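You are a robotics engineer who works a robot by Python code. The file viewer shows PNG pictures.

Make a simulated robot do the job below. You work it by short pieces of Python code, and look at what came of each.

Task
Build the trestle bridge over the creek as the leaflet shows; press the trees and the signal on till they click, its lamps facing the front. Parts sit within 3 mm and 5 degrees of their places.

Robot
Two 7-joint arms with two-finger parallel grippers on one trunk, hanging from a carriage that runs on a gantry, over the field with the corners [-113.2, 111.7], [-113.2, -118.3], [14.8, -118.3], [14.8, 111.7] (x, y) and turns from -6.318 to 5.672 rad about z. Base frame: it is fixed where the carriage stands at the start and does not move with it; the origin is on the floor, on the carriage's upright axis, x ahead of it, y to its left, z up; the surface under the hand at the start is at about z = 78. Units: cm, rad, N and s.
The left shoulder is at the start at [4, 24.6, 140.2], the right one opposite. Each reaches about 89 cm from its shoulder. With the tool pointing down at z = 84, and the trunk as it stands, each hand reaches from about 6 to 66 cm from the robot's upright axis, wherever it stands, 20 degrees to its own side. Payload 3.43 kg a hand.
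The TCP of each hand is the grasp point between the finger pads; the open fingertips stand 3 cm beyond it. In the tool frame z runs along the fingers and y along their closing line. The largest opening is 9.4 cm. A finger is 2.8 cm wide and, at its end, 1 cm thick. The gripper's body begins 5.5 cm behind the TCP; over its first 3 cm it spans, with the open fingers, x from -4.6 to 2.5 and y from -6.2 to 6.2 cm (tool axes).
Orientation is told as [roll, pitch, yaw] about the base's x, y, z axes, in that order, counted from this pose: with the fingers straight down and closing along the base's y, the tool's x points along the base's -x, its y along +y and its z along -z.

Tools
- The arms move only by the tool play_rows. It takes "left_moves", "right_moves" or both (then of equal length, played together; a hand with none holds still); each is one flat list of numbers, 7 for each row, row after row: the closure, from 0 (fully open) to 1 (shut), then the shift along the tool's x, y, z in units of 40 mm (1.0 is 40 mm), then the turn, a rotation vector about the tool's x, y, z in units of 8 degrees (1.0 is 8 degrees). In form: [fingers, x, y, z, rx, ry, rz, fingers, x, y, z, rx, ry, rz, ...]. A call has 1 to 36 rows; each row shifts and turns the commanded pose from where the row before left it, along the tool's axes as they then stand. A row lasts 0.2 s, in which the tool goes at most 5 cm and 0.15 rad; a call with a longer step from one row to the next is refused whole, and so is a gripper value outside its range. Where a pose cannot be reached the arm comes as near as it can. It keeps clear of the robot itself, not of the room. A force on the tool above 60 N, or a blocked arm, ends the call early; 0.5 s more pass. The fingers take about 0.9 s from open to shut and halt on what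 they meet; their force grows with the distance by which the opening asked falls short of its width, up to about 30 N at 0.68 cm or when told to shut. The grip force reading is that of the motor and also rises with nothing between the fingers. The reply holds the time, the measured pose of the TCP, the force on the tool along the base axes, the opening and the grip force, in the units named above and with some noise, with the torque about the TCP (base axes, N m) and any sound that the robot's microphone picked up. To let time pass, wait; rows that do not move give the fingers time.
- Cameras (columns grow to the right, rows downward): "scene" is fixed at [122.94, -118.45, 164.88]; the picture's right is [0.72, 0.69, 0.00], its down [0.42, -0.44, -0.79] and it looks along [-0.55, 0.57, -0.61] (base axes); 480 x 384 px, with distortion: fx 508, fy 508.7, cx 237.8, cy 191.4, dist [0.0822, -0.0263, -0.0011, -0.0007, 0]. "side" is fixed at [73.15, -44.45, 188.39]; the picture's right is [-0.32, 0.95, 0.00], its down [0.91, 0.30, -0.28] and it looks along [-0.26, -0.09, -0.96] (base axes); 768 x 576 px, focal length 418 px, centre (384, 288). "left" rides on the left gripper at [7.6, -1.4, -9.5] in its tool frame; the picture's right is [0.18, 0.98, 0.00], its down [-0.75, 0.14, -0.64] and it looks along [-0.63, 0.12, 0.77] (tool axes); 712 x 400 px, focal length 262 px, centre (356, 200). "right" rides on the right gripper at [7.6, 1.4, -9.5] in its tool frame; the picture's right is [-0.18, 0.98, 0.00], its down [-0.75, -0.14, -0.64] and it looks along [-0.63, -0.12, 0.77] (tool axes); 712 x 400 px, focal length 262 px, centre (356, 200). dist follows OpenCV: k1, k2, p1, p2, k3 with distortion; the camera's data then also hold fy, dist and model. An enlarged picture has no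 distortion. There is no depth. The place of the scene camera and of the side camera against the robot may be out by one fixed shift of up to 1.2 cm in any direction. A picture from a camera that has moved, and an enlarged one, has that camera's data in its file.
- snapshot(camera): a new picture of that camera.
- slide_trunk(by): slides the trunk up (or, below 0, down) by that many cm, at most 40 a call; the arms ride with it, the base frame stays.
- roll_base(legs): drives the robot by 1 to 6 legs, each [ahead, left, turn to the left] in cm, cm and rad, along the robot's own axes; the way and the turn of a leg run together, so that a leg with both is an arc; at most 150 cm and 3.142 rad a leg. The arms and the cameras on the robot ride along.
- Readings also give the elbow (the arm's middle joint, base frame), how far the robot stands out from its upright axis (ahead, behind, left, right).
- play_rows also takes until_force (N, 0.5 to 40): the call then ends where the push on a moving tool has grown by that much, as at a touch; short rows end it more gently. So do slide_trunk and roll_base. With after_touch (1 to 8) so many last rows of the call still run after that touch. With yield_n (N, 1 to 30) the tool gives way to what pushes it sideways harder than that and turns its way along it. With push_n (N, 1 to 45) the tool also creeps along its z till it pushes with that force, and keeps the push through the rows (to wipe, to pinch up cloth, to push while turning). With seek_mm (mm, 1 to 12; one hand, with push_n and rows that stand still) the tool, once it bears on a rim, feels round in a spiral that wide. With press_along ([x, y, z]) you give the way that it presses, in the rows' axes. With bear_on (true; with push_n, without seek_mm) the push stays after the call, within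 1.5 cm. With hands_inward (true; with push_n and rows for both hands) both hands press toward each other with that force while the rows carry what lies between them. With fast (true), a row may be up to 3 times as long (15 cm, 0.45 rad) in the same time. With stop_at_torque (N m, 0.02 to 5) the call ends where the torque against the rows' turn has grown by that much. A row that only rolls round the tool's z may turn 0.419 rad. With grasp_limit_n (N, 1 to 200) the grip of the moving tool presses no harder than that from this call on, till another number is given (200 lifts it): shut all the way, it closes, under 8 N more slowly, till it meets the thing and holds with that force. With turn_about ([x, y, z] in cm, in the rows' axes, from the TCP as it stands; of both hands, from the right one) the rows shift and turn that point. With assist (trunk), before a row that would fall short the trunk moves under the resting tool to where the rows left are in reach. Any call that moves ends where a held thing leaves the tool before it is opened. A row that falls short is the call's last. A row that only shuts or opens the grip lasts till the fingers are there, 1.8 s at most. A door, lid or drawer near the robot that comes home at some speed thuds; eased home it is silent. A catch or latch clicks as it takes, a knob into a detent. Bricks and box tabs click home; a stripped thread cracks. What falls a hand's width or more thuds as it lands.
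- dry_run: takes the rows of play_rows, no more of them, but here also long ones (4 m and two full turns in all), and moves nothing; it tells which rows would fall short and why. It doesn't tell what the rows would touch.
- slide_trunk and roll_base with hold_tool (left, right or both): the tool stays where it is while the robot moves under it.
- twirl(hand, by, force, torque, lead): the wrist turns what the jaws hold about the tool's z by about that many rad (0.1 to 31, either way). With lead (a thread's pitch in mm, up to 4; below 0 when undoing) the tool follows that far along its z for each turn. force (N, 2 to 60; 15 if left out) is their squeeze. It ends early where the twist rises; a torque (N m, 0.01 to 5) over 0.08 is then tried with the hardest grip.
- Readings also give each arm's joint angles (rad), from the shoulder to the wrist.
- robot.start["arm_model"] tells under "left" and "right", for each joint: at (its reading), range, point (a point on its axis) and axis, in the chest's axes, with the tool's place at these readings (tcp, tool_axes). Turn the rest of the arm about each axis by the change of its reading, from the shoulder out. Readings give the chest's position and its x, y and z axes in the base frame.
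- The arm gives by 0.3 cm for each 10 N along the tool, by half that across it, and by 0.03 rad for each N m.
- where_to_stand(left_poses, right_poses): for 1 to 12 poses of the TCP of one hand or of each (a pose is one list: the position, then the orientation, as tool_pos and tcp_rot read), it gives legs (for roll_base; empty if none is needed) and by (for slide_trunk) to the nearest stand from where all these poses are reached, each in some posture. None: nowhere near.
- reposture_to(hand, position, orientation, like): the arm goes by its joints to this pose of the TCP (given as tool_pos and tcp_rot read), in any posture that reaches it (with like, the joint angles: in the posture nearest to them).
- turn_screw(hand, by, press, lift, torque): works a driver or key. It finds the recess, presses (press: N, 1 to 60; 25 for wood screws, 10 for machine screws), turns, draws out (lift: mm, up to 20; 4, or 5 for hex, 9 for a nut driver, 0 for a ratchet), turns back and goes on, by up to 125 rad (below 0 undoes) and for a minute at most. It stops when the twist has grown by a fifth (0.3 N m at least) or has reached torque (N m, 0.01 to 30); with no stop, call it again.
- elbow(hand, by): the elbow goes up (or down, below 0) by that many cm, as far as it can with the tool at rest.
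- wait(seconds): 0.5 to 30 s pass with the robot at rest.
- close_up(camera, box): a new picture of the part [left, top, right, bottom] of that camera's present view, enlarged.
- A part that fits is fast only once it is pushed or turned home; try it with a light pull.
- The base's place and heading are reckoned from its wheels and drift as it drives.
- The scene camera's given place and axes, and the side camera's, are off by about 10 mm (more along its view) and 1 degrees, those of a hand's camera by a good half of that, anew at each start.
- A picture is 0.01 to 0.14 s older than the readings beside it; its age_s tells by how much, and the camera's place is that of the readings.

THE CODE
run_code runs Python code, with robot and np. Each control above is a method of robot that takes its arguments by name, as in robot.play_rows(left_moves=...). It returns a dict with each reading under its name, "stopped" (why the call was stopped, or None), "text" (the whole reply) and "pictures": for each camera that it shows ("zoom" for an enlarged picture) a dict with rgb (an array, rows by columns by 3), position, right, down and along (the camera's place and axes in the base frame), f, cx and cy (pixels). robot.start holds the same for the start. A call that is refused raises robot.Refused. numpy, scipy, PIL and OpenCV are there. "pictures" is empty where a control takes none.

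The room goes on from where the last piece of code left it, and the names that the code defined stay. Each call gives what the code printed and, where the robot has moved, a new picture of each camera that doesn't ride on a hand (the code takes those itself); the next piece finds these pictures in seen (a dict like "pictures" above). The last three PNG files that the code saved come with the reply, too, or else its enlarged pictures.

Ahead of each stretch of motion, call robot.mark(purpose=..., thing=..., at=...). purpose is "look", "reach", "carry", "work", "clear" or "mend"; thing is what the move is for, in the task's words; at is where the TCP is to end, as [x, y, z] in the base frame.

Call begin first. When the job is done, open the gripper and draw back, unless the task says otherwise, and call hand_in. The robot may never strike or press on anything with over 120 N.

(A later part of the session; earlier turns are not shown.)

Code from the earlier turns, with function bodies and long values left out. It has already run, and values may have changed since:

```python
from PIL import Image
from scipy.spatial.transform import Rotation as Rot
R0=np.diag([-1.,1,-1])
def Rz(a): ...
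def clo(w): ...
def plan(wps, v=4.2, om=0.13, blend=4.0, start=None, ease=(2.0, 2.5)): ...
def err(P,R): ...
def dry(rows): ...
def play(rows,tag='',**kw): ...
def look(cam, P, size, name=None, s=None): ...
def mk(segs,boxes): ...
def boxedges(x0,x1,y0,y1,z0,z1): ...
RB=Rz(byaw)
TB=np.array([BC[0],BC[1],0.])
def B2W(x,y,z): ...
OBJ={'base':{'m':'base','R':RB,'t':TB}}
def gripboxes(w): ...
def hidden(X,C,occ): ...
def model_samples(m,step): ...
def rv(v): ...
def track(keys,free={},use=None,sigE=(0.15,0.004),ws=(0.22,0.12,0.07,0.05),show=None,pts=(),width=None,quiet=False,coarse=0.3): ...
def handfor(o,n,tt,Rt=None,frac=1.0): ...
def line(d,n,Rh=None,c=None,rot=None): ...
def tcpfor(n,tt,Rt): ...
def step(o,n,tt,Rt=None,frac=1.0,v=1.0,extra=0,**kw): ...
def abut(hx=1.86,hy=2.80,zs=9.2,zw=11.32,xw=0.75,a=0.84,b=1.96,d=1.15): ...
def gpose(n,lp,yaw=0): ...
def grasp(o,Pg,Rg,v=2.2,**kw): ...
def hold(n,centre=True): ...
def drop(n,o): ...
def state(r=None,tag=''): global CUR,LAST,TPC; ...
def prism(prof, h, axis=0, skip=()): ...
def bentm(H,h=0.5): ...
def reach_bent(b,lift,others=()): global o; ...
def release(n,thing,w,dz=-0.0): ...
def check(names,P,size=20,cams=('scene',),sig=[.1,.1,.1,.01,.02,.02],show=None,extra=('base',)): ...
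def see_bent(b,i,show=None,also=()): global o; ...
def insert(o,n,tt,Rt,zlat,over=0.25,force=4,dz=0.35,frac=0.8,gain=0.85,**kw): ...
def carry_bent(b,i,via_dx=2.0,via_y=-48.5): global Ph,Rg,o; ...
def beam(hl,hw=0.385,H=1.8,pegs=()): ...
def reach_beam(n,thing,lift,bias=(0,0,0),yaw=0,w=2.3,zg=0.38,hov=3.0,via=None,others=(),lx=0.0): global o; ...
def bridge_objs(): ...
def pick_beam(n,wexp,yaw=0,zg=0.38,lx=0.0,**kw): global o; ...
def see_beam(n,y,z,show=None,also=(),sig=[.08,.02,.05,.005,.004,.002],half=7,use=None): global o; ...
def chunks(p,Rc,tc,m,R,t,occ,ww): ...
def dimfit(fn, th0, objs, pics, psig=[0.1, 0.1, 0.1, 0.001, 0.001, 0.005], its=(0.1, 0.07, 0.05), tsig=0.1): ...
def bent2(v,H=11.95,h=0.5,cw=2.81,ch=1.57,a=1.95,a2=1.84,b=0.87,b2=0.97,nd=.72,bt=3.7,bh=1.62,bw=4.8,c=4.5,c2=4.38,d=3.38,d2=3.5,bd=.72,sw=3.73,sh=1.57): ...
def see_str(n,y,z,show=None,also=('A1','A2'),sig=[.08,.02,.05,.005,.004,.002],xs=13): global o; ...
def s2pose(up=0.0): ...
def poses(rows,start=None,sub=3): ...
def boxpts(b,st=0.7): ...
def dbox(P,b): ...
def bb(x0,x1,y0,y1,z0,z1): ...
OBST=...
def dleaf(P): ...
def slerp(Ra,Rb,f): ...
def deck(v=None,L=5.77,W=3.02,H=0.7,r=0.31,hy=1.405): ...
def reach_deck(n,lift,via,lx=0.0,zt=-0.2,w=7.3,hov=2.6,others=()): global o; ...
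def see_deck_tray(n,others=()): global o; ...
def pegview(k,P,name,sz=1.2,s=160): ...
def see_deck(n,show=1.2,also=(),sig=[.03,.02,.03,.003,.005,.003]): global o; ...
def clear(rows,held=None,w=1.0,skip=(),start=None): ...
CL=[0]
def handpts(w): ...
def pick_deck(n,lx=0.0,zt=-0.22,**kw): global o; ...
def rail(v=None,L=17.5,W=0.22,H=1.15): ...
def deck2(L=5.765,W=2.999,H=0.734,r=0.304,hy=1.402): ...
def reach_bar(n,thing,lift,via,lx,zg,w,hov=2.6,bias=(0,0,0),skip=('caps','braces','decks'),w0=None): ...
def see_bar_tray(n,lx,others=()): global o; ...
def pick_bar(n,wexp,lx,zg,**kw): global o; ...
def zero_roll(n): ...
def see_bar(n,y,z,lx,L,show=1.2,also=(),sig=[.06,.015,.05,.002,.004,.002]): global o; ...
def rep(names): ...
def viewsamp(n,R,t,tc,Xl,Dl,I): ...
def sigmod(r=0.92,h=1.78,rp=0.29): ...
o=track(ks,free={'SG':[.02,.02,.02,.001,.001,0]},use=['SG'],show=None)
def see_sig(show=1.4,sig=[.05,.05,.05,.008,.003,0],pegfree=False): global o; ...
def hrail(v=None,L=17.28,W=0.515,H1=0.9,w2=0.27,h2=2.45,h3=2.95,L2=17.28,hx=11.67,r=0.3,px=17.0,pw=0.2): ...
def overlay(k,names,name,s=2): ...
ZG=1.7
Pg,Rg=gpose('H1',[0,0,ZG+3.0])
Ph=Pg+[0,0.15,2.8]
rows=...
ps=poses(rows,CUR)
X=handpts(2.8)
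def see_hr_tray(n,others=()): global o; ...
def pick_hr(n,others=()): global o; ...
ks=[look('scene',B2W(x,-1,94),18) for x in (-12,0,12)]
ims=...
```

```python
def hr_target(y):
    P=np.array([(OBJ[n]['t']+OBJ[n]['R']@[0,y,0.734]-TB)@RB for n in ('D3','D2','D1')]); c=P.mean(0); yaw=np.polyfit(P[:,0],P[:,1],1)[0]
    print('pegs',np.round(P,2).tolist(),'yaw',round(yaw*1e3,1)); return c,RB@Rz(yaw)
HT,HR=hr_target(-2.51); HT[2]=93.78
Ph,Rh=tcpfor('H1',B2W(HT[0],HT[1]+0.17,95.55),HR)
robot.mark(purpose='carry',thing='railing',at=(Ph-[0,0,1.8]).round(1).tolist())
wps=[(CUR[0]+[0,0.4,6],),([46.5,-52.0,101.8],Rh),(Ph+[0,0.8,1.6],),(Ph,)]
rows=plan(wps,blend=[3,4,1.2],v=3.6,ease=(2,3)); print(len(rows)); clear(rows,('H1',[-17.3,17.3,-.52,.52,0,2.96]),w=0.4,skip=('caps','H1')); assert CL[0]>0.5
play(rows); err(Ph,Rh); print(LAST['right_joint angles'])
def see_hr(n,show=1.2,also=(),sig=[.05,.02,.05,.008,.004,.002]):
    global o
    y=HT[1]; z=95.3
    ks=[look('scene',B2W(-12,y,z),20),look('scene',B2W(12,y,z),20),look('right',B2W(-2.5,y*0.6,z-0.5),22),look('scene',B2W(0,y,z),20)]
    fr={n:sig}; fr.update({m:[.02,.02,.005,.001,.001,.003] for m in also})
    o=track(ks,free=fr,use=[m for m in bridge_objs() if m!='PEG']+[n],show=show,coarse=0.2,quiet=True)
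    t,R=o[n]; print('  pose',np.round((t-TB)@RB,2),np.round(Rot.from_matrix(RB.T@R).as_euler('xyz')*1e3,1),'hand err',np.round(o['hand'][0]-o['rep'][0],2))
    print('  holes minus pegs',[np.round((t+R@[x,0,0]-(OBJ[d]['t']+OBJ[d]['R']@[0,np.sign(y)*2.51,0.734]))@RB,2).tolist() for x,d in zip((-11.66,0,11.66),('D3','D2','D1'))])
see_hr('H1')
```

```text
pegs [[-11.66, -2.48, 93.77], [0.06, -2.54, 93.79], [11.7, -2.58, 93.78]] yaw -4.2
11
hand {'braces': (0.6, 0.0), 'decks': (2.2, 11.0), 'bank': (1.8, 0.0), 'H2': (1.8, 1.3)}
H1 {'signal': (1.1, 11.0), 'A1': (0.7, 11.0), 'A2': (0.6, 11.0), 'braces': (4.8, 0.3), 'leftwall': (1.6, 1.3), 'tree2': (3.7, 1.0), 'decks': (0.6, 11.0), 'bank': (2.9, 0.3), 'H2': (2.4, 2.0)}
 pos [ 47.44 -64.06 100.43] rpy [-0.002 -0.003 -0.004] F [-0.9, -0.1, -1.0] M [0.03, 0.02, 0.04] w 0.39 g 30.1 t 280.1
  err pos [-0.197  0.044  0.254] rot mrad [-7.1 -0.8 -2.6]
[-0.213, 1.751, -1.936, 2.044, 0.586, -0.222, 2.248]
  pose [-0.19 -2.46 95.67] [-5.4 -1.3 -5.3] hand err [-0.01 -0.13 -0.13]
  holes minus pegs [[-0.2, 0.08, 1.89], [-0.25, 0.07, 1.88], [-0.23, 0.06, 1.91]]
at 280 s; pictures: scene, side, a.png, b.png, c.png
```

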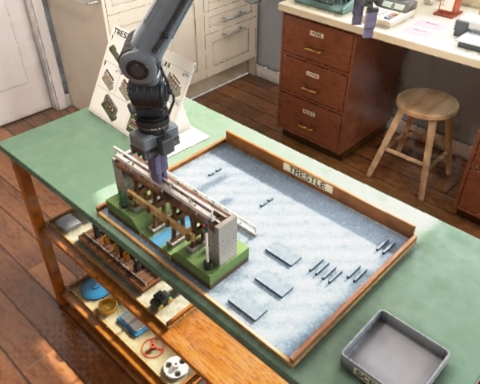

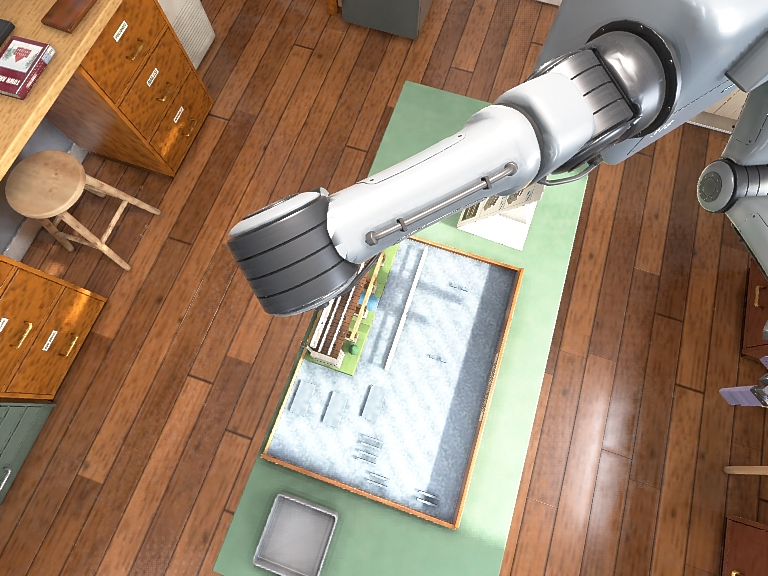

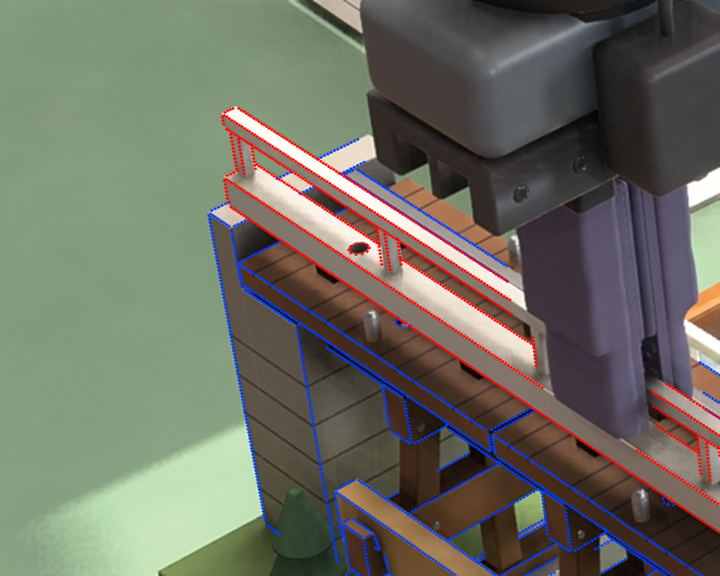

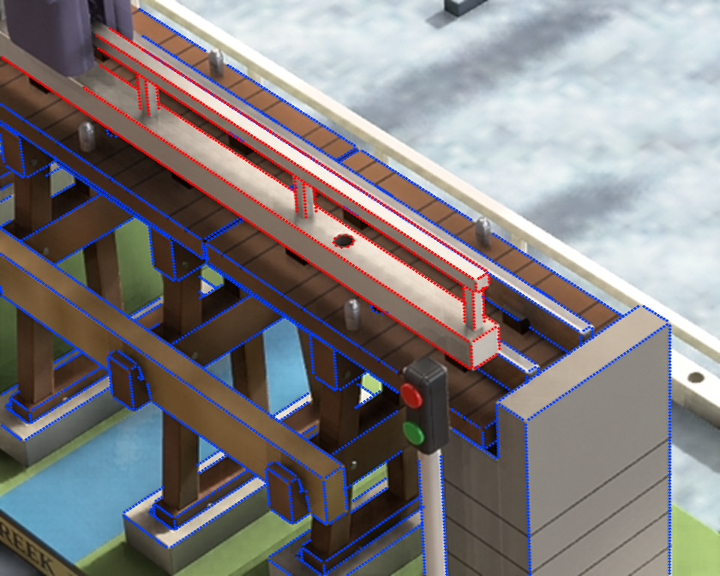

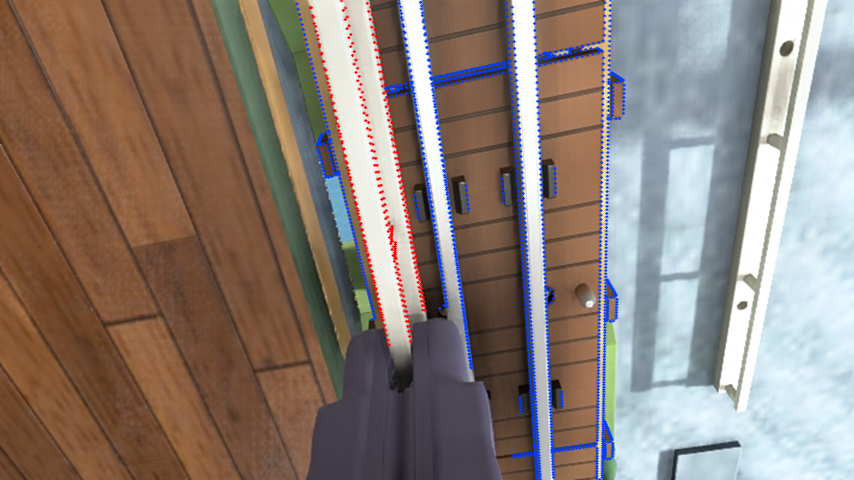

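```python
r=step(o,'H1',B2W(HT[0]-0.02,HT[1]+0.01,94.92),HR,frac=0.6,v=0.5,until_force=2.5)
see_hr('H1')
```

```text
pos [ 47.67 -64.18  99.49] rpy [ 0.007 -0.001 -0.005] F [-0.2, -0.2, -0.7] M [0.0, 0.03, -0.01] w 0.39 g 30.1 t 281.2
  asked [ 0.211 -0.078 -0.754] [3.3 0.8 0.6] reported [ 0.234 -0.121 -0.945] [ 8.8  1.6 -0.5] q [-0.209, 1.728, -1.932, 2.012, 0.588, -0.213, 2.26]
  pose [-0.   -2.52 94.75] [ 1.3 -2.2 -6.4] hand err [-0.03 -0.1  -0.08]
  holes minus pegs [[-0.01, 0.04, 0.96], [-0.06, 0.01, 0.96], [-0.04, -0.02, 0.99]]
at 281 s; pictures: scene, side, a.png, b.png, c.png
```

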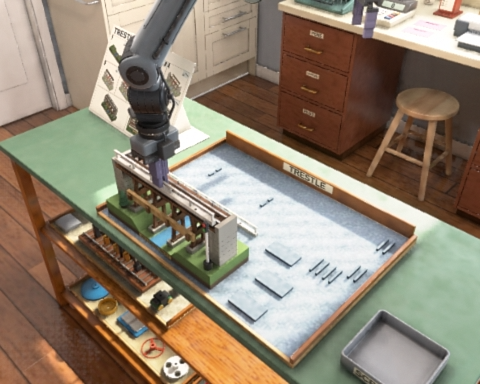

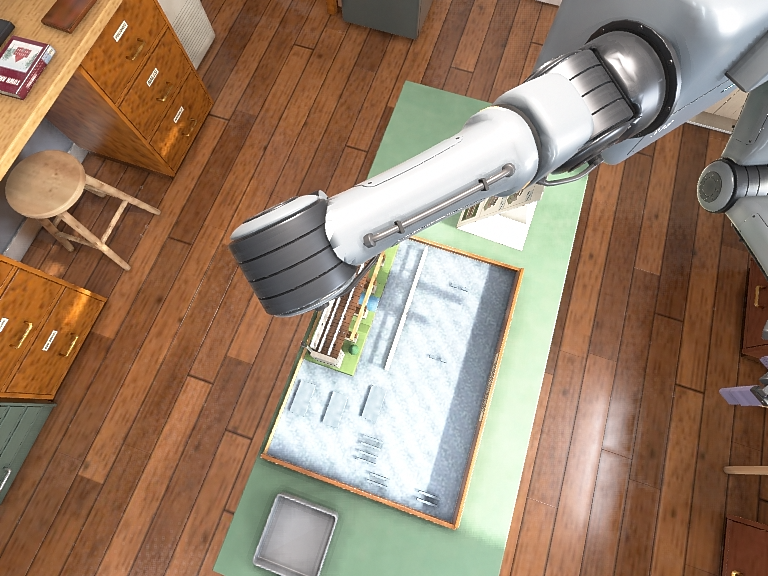

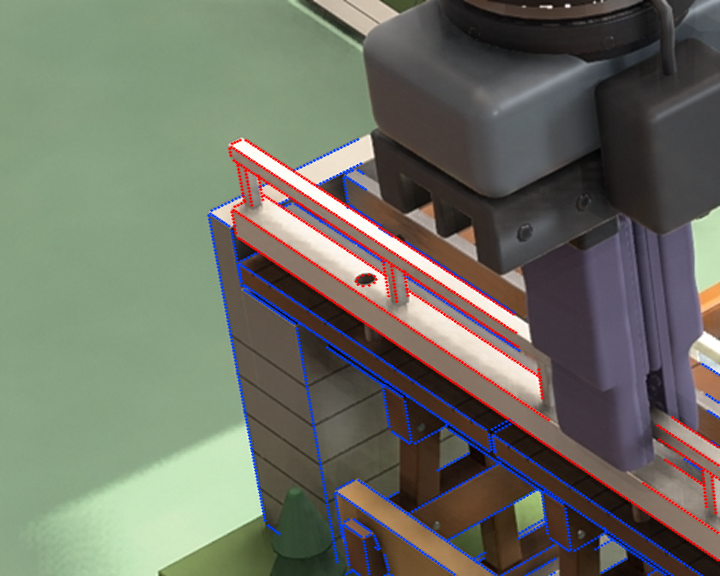

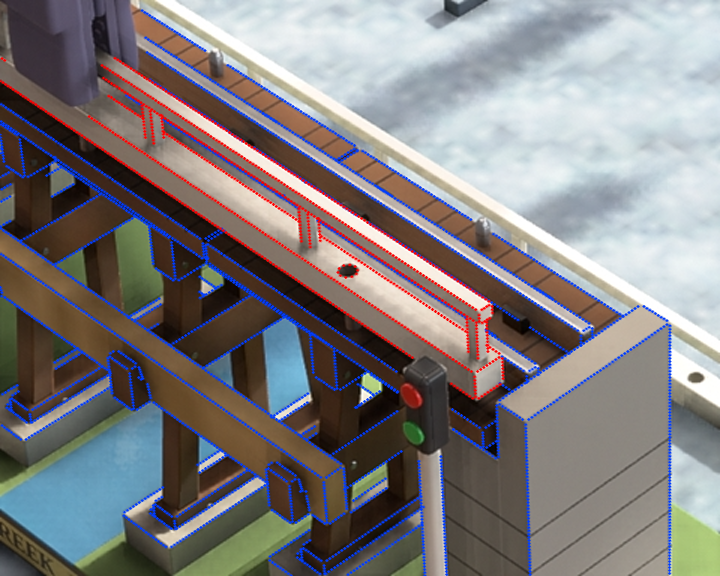

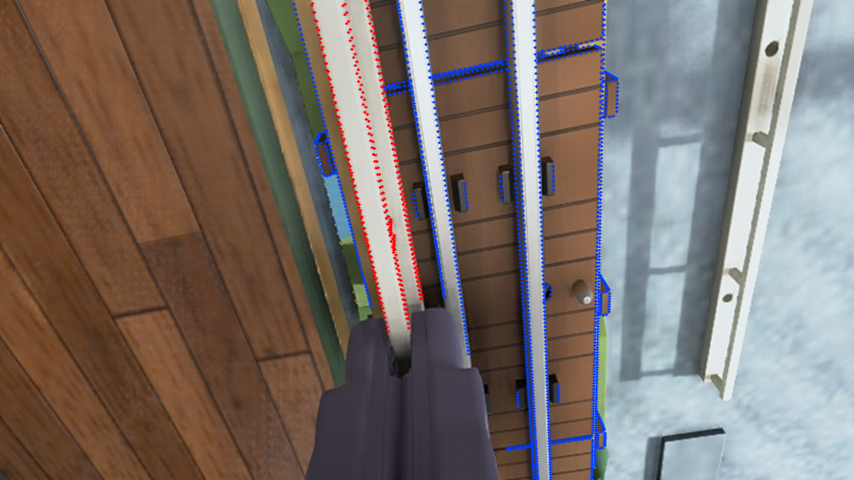

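```python
r=insert(o,'H1',B2W(HT[0],HT[1],93.78),HR,94.62,force=4,gain=0.8,frac=0.6,dz=0.25)
see_hr('H1',also=('D1','D2','D3'))
```

```text
aim [ 0.03 -2.53]
insert pos [ 47.7  -64.12  98.56] rpy [ 0.008 -0.003 -0.005] F [-0.3, 0.8, -0.4] M [-0.01, 0.0, 0.0] w 0.39 g 29.9 t 283.1 | stopped in row 6 (right hand): the force on the tool changed by as much as was asked; the commanded pose now l
  pose [ 0.08 -2.53 93.79] [ 4.6 -1.3 -6. ] hand err [ 0.03 -0.17 -0.14]
  holes minus pegs [[0.06, 0.03, 0.0], [0.03, 0.02, -0.0], [0.05, 0.01, 0.02]]
at 283 s; pictures: scene, side, a.png, b.png, c.png
```

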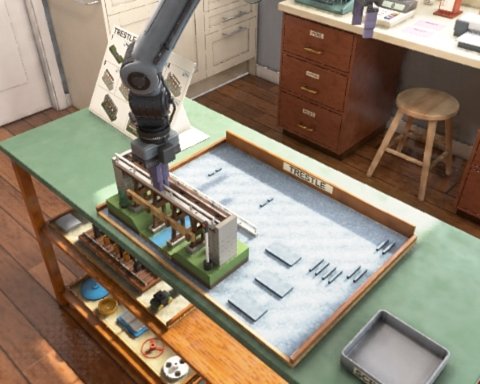

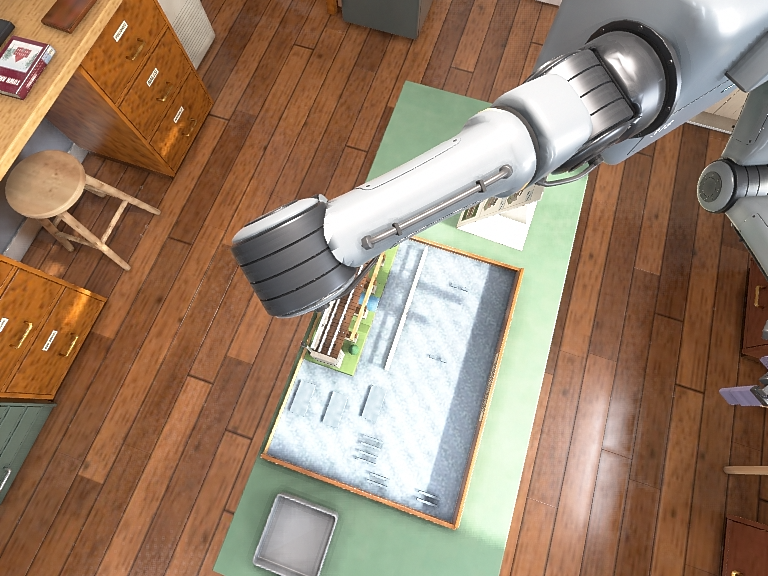

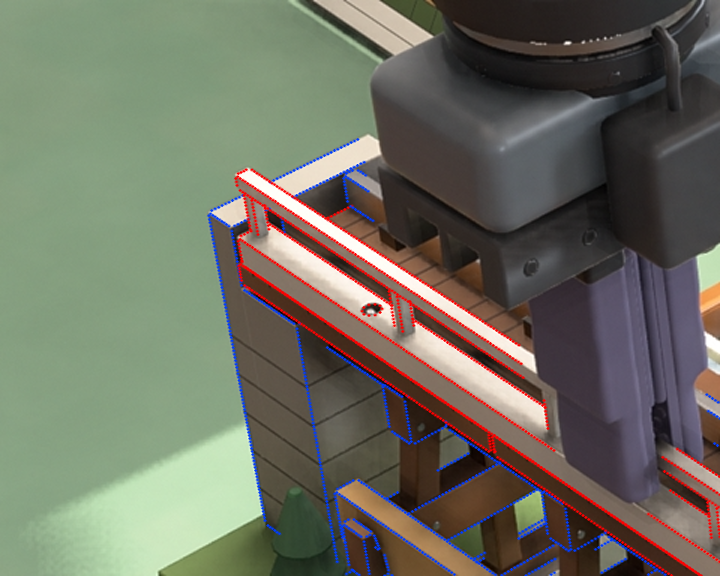

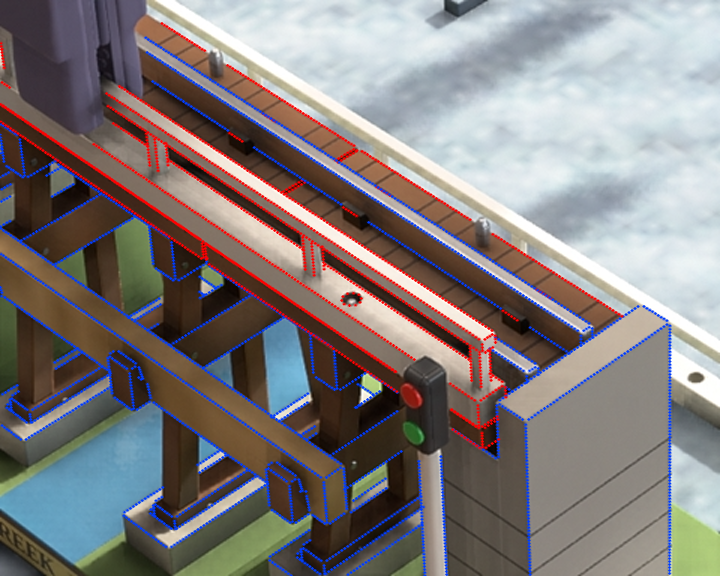

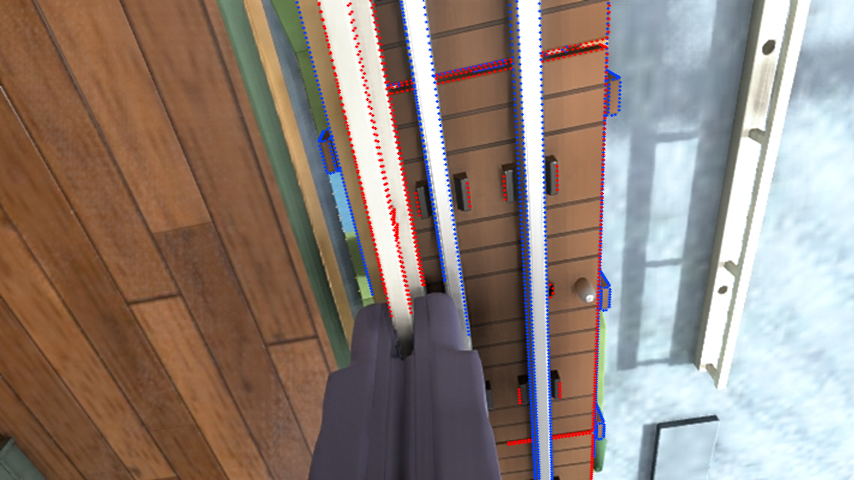

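```python
release('H1','railing',2.0)
OBST['H1']=bb(-17.3,17.4,-3.05,-2.0,93.8,96.8)
Pg,Rg=gpose('H2',[0,0,ZG+3.0]); Ph=Pg+[0,0.1,2.8]
robot.mark(purpose='reach',thing='railing',at=Pg.round(1).tolist())
rows=plan([(CUR[0]+[0,0,3.6],),([45.9,-49.5,101.0],),(Ph+[0,0.2,5],Rg),(Ph,)],blend=[1.2,5,2.2],om=0.145); print(len(rows))
clear(rows,w=2.0,skip=('H2','caps'),start=CUR); assert CL[0]>=0.4
play(rows); err(Ph,Rg); print(LAST['right_joint angles'])
see_hr_tray('H2',['base','G2','B1','B3']); print(o['hand'][0],Ph)
```

```text
open pos [ 47.71 -64.12  98.56] rpy [ 0.008 -0.003 -0.005] F [-0.4, 0.8, -1.0] M [-0.02, 0.0, 0.01] w 1.98 g 0.0 t 283.6
10
hand {'decks': (0.7, 0.0), 'H1': (0.3, 0.0)}
Traceback (most recent call last):
  File "code154", line 7, in <module>
    clear(rows,w=2.0,skip=('H2','caps'),start=CUR); assert CL[0]>=0.4
                                                           ^^^^^^^^^^
AssertionError
at 284 s; pictures: scene, side
```

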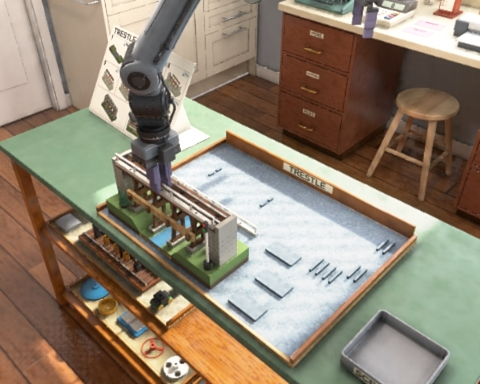

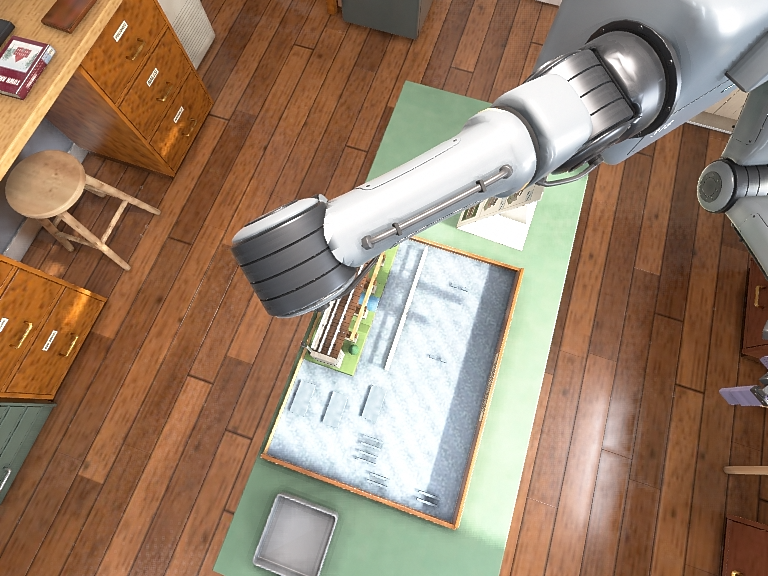

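```python
rows=plan([(CUR[0]+[0,0,4.6],),([45.9,-49.5,101.5],),(Ph+[0,0.2,5],Rg),(Ph,)],blend=[1.2,5,2.2],om=0.145,v=3.8,ease=(2.5,2.5)); print(len(rows))
ps=poses(rows,CUR); print([np.round(p-CUR[0],1).tolist() for p,R in ps[::3]][:5])
play(rows); err(Ph,Rg); print(LAST['right_joint angles'])
see_hr_tray('H2',['base','G2','B1','B3']); print(o['hand'][0],Ph)
```

```text
12
[[0.0, 0.0, 0.0], [0.0, 0.0, 0.7], [0.0, 0.0, 2.7], [-0.3, 2.0, 4.4], [-0.7, 5.4, 4.0]]
 pos [ 45.4  -48.03  86.47] rpy [-0.001  0.001  0.001] F [0.2, 0.4, -0.4] M [-0.01, -0.02, 0.03] w 1.98 g 0.1 t 286.4
  err pos [-0.057 -0.163 -0.108] rot mrad [-0.7  1.3 -0.3]
[-0.07, 1.36, -1.616, 1.944, 0.136, -0.581, 2.396]
 fit: p334/H2:118,0.14mm p334/base:22,0.05mm p334/B1:15,0.07mm p335/H2:155,0.06mm
 hand err [ 0.01 -0.03 -0.11 -1.15 -0.07  2.74] sd [0.03 0.02 0.03 2.53 3.61 1.26]
 H2: moved [-0.   -0.   -0.    0.   -0.   -0.34] sd [0.01 0.01 0.   0.   0.   0.63] | in base frame [-2.19 13.74 79.08] rpy mrad [-1.2 -0.2 -1. ]
[ 45.405 -48.065  86.359] [ 45.456 -47.87   86.579]
at 286 s; pictures: scene, side, a.png, b.png
```

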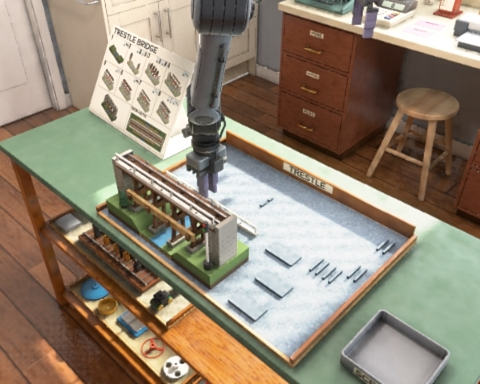

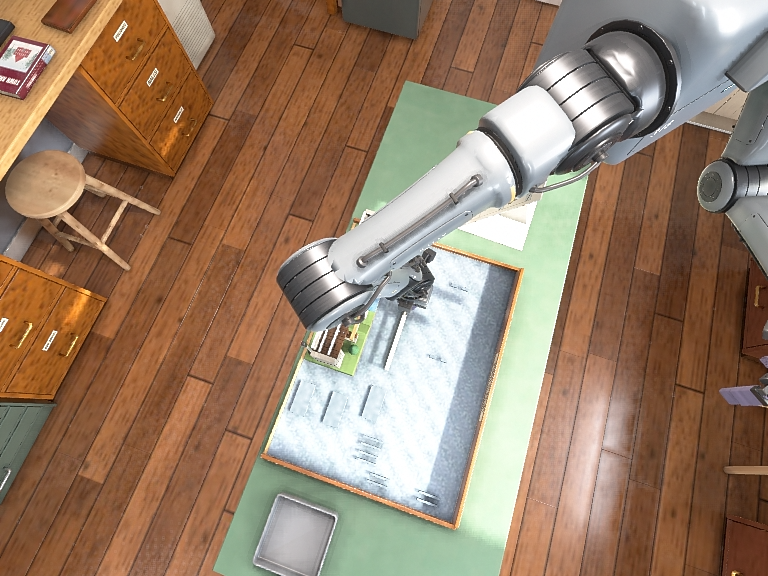

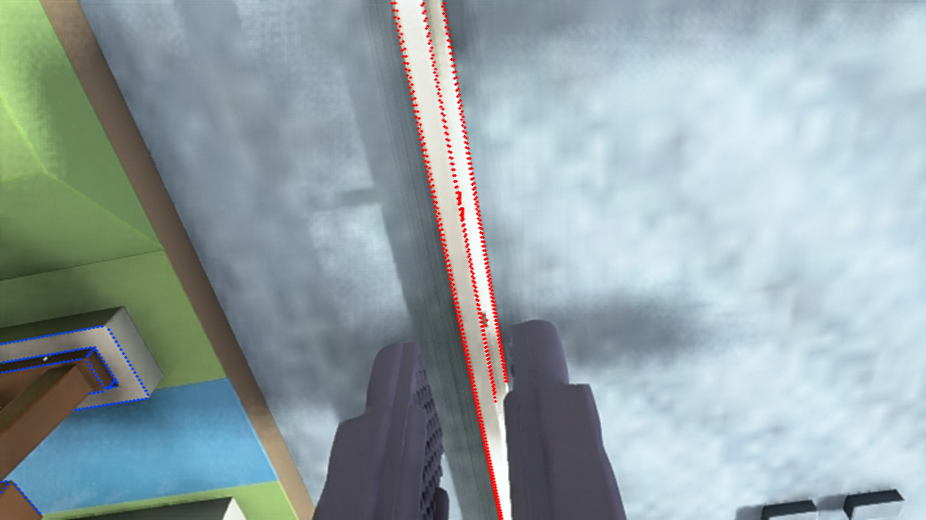

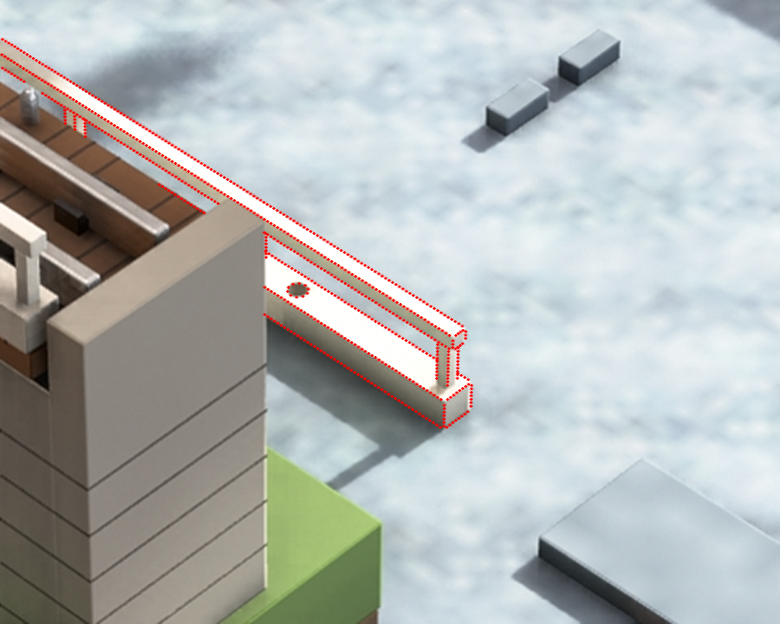

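```python
ok=pick_hr('H2',['base','B1']); assert ok
ks=[look('scene',B2W(x,0,94.5),20) for x in (-12,0,12)]
o_=track(ks,free={n:[.02,.02,.005,.001,.001,.003] for n in ('D1','D2','D3','H1')},use=[m for m in bridge_objs() if m!='PEG'],show=None,quiet=True); rep(('D3','D2','D1','H1'))
HT,HR=hr_target(2.51); HT[2]=93.8
Ph,Rh=tcpfor('H2',B2W(HT[0]+0.08,HT[1]+0.12,95.5),HR)
robot.mark(purpose='carry',thing='railing',at=(Ph-[0,0,1.7]).round(1).tolist())
wps=[(CUR[0]+[0,0,6],),([46.8,-50.5,101.3],Rh),(Ph+[0,0.5,1.5],),(Ph,)]
rows=plan(wps,blend=[3,4,1.2],v=3.6,ease=(2,3)); print(len(rows)); clear(rows,('H2',[-17.3,17.3,-.52,.52,0,2.96]),w=0.4,skip=('caps','H2')); assert CL[0]>0.45
play(rows); err(Ph,Rh); print(LAST['right_joint angles'])
see_hr('H2')
```

```text
grip pos [ 45.59 -47.95  83.88] rpy [-0.002  0.001  0.002] F [-0.5, -0.1, -0.4] M [0.01, 0.03, -0.04] w 0.37 g 30.0 t 288.3
in hand [0.128 0.    4.804]
 fit: p336/H2:48,0.10mm p336/base:26,0.02mm p336/B1:12,0.13mm p337/H2:158,0.07mm
 hand err [-0.09 -0.01 -0.06  2.57  0.98 -0.54] sd [0.04 0.04 0.04 3.21 3.   2.57]
 H2: moved [ 0.06  0.04  0.03 21.05 -0.87 -0.29] sd [0.03 0.01 0.07 3.59 3.41 1.98] | in base frame [-2.23 13.8  79.05] rpy mrad [22.4 -0.1 -1.8]
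[0.07  0.042 4.771] [21.5 -2.4 -1.8]
D3 [-11.64   0.03  93.04] [ 3.6  0.3 -4. ]
D2 [ 0.07 -0.03 93.06] [ 2.9  0.1 -5.1]
D1 [11.71 -0.09 93.05] [ 3.8 -2.6 -5.9]
H1 [ 0.07 -2.51 93.79] [ 2.7 -1.2 -5.9]
pegs [[-11.63, 2.54, 93.79], [0.08, 2.47, 93.8], [11.72, 2.42, 93.8]] yaw -5.3
10
hand {'braces': (4.2, 0.0), 'decks': (2.3, 10.0), 'H1': (3.4, 10.0)}
H2 {'A1': (0.6, 10.0), 'A2': (0.6, 10.0), 'leftwall': (1.5, 0.0), 'decks': (0.5, 10.0), 'H1': (4.0, 10.0)}
 pos [ 47.79 -58.87 100.29] rpy [-0.021  0.004 -0.005] F [0.2, 0.4, 0.0] M [-0.02, -0.03, -0.01] w 0.37 g 30.2 t 290.7
  err pos [-0.088  0.19   0.02 ] rot mrad [ 0.6  1.7 -3. ]
[-0.171, 1.798, -1.827, 2.173, 0.426, -0.339, 2.262]
  pose [ 0.09  2.66 95.54] [-9.   6.6 -2.8] hand err [-0.14 -0.16 -0.11]
  holes minus pegs [[0.06, 0.15, 1.82], [0.01, 0.18, 1.73], [0.03, 0.21, 1.66]]
at 291 s; pictures: scene, side, a.png, b.png, c.png
```

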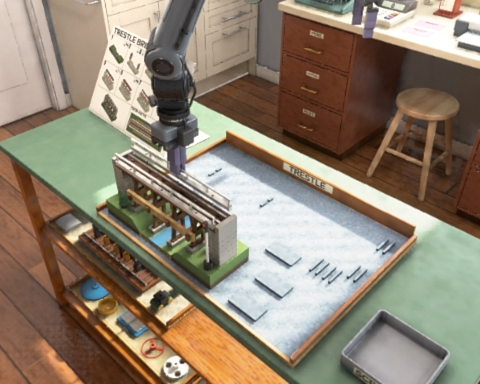

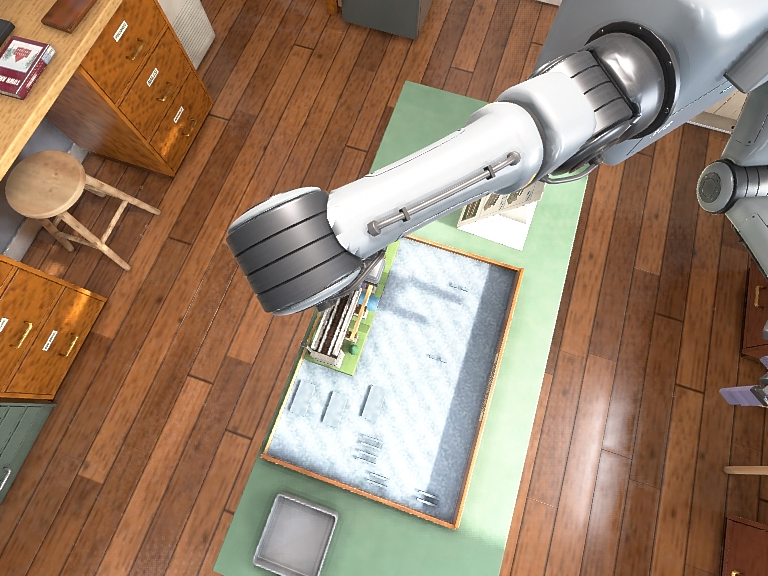

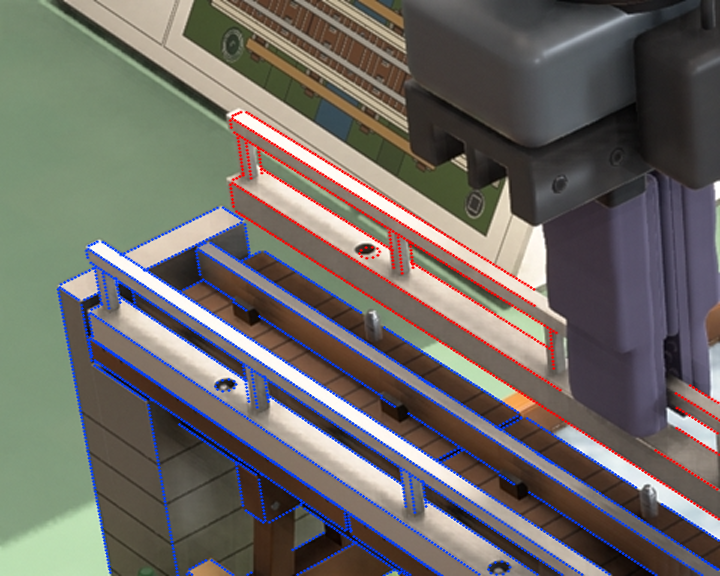

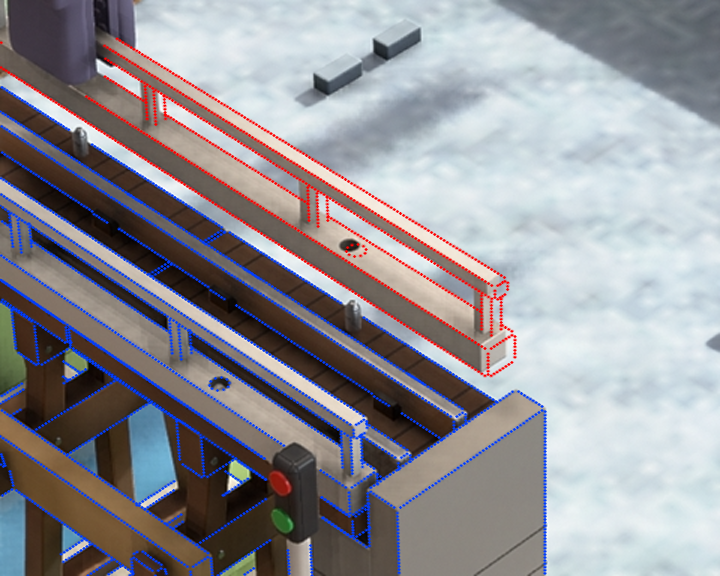

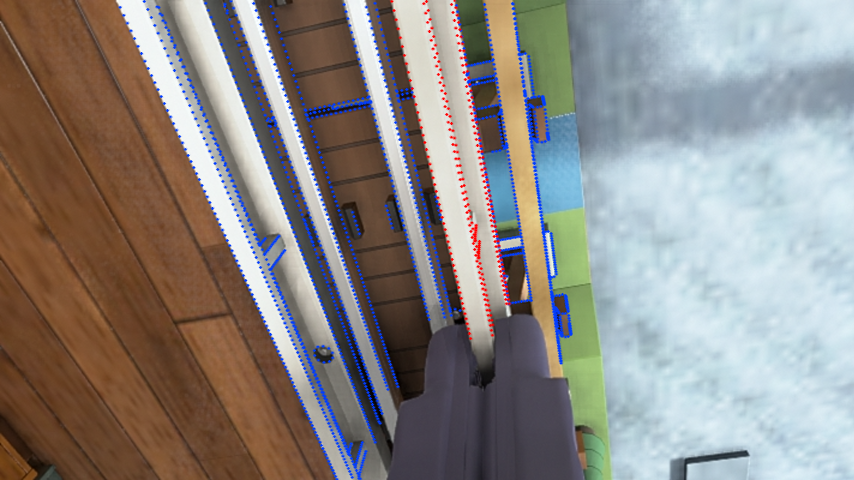

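```python
print(OBJ['H2']['t']); OBJ['H2']['t'][0]+=0.2
see_hr('H2',sig=[.15,.03,.08,.012,.004,.002]); print(OBJ['H2']['t'],np.round(Rot.from_matrix(R0@OBJ['H2']['R']).as_rotvec()*1e3,1))
see_hr('H2',sig=[.1,.03,.08,.012,.004,.002],show=1.5); print(OBJ['H2']['t'],np.round(Rot.from_matrix(R0@OBJ['H2']['R']).as_rotvec()*1e3,1))
```

```text
[-0.12   0.069  4.647]
  pose [-0.07  2.62 95.59] [-8.   3.8 -5.2] hand err [-0.13 -0.2  -0.15]
  holes minus pegs [[-0.1, 0.14, 1.84], [-0.15, 0.14, 1.79], [-0.13, 0.14, 1.75]]
[0.05  0.05  4.549] [ 9.7 -1.4  1.7]
  pose [-0.08  2.61 95.6 ] [-8.   1.7 -7.1] hand err [-0.13 -0.21 -0.16]
  holes minus pegs [[-0.11, 0.15, 1.83], [-0.16, 0.13, 1.8], [-0.14, 0.11, 1.78]]
[0.059 0.042 4.534] [ 9.3 -3.6  0.1]
at 291 s; pictures: a.png, b.png, c.png
```

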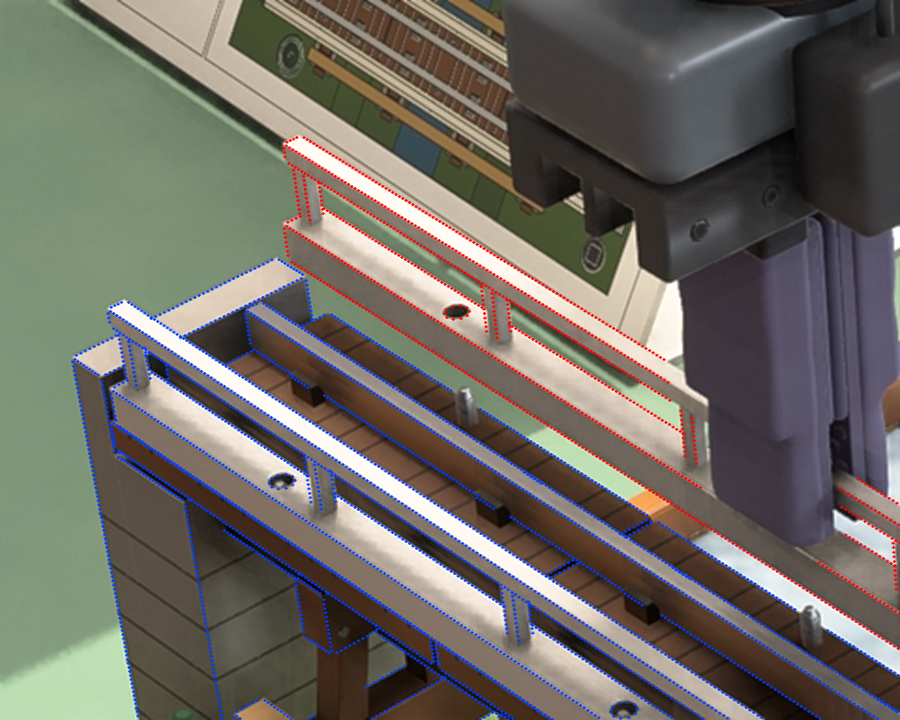

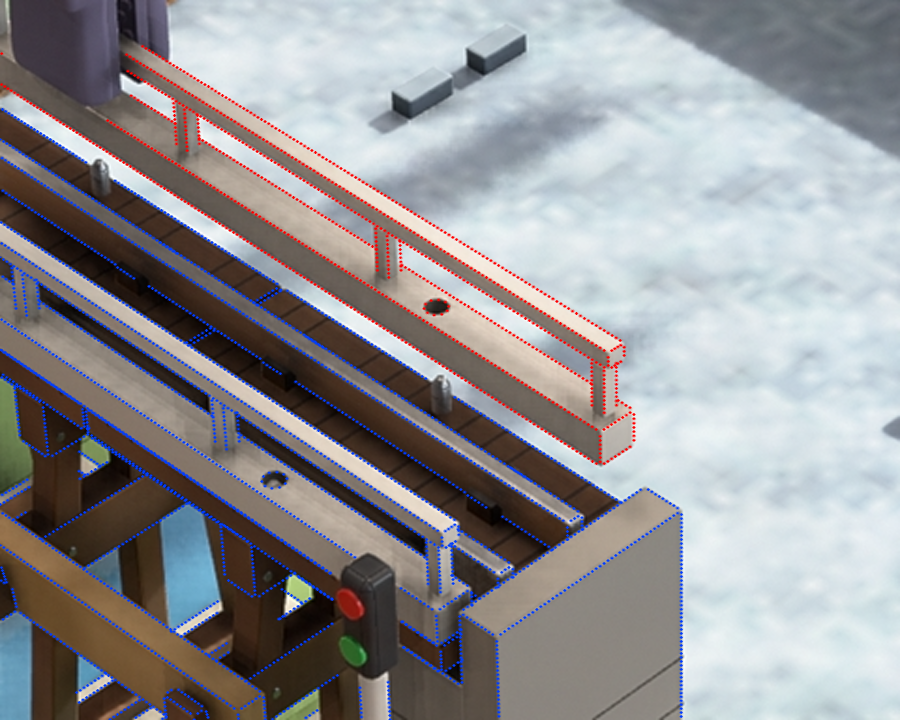

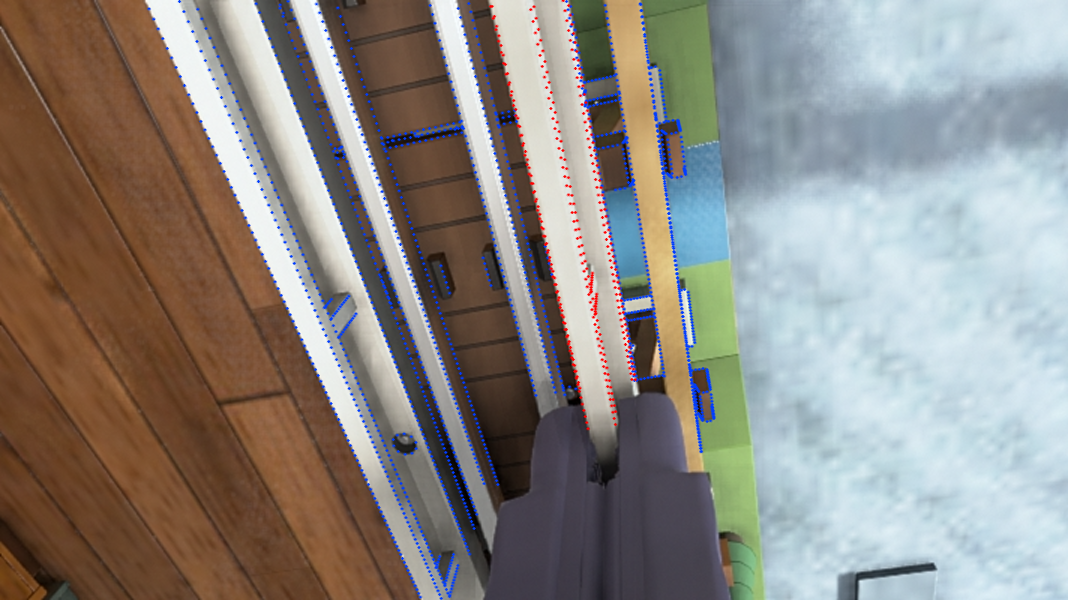

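```python
r=step(o,'H2',B2W(HT[0]-0.01,HT[1]+0.015,94.95),HR,frac=0.6,v=0.5,until_force=2.5)
see_hr('H2',show=1.3)
```

```text
pos [ 47.87 -59.05  99.61] rpy [-0.015 -0.001 -0.006] F [0.0, 0.2, -0.8] M [-0.02, 0.03, 0.0] w 0.37 g 29.9 t 291.6
  asked [ 0.123 -0.135 -0.65 ] [ 4.8 -1.   1.1] reported [ 0.077 -0.179 -0.681] [ 6.1 -5.1 -0.9] q [-0.169, 1.777, -1.831, 2.149, 0.438, -0.335, 2.264]
  pose [ 0.09  2.43 94.89] [-3.4 -3.1 -7.4] hand err [-0.07 -0.22 -0.15]
  holes minus pegs [[0.06, -0.03, 1.07], [0.01, -0.05, 1.09], [0.03, -0.08, 1.13]]
at 292 s; pictures: scene, side, a.png, b.png, c.png
```

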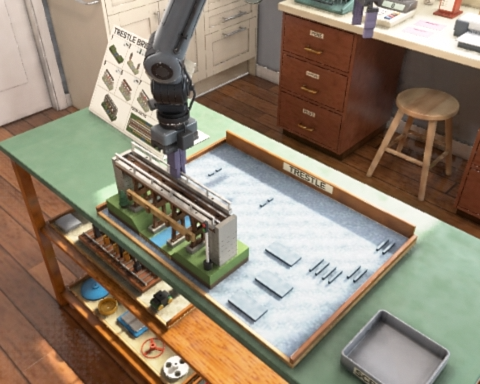

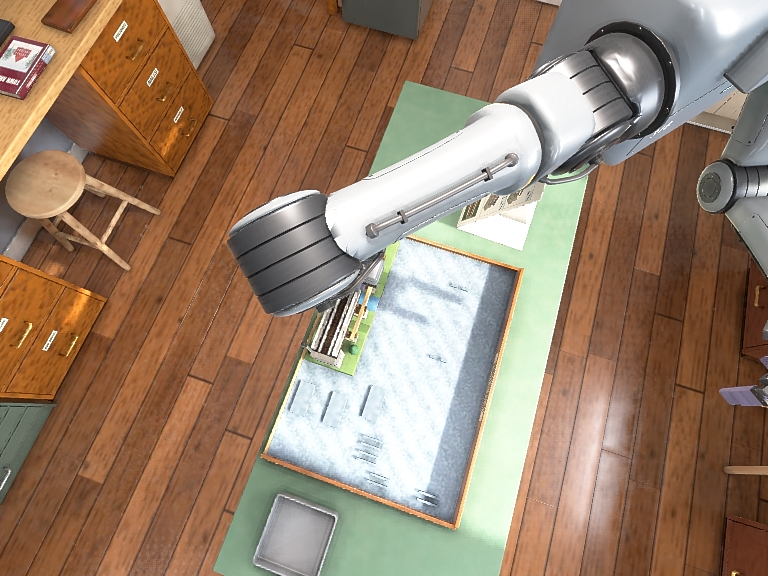

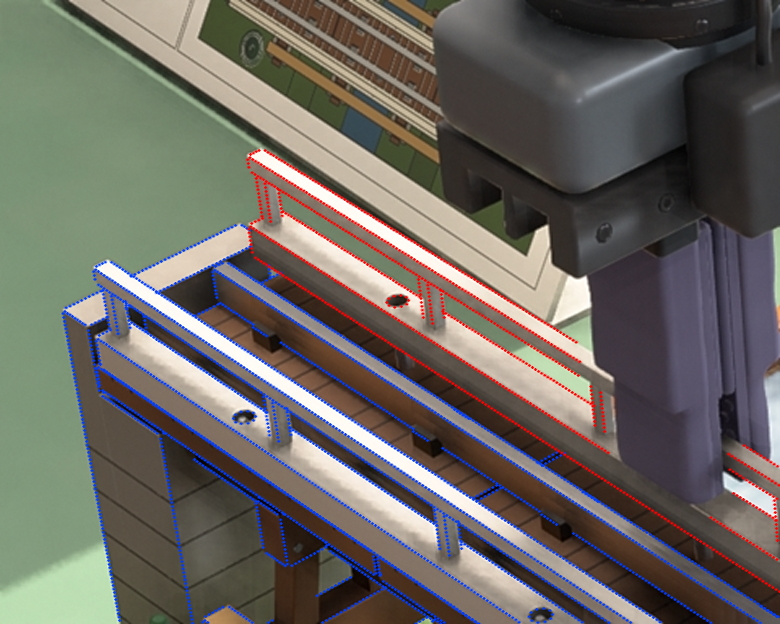

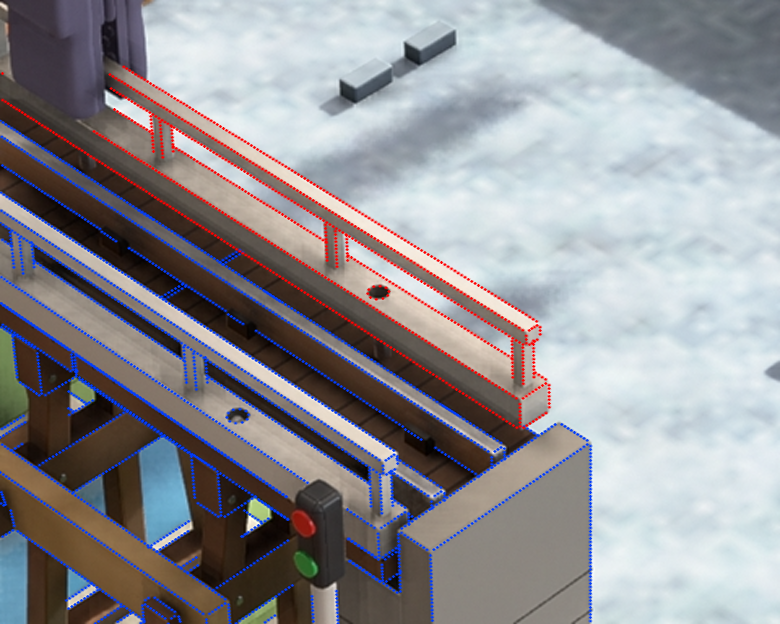

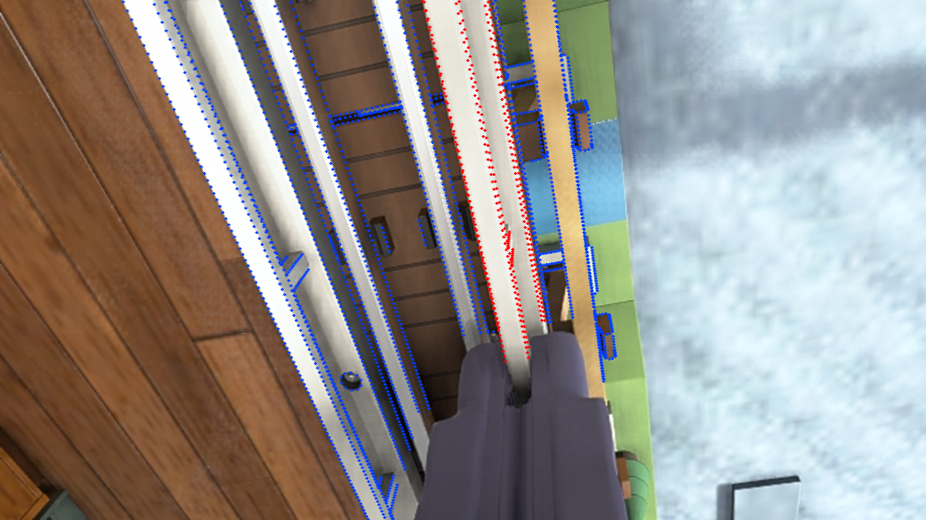

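```python
r=insert(o,'H2',B2W(HT[0],HT[1],93.8),HR,94.75,force=4,gain=0.85,frac=0.6,dz=0.25)
see_hr('H2',show=1.3)
```

```text
aim [0.06 2.47]
insert pos [ 47.69 -59.14  98.58] rpy [-0.014  0.001 -0.005] F [-0.2, -0.1, 1.7] M [0.02, 0.0, 0.01] w 0.37 g 30.0 t 293.5 | stopped in row 6 (right hand): the force on the tool changed by as much as was asked; the commanded pose now l
  pose [ 0.    2.46 93.85] [-5.8 -2.7 -8. ] hand err [ 0.1  -0.1  -0.16]
  holes minus pegs [[-0.03, 0.01, 0.03], [-0.08, -0.01, 0.05], [-0.06, -0.05, 0.08]]
at 293 s; pictures: scene, side, a.png, b.png, c.png
```

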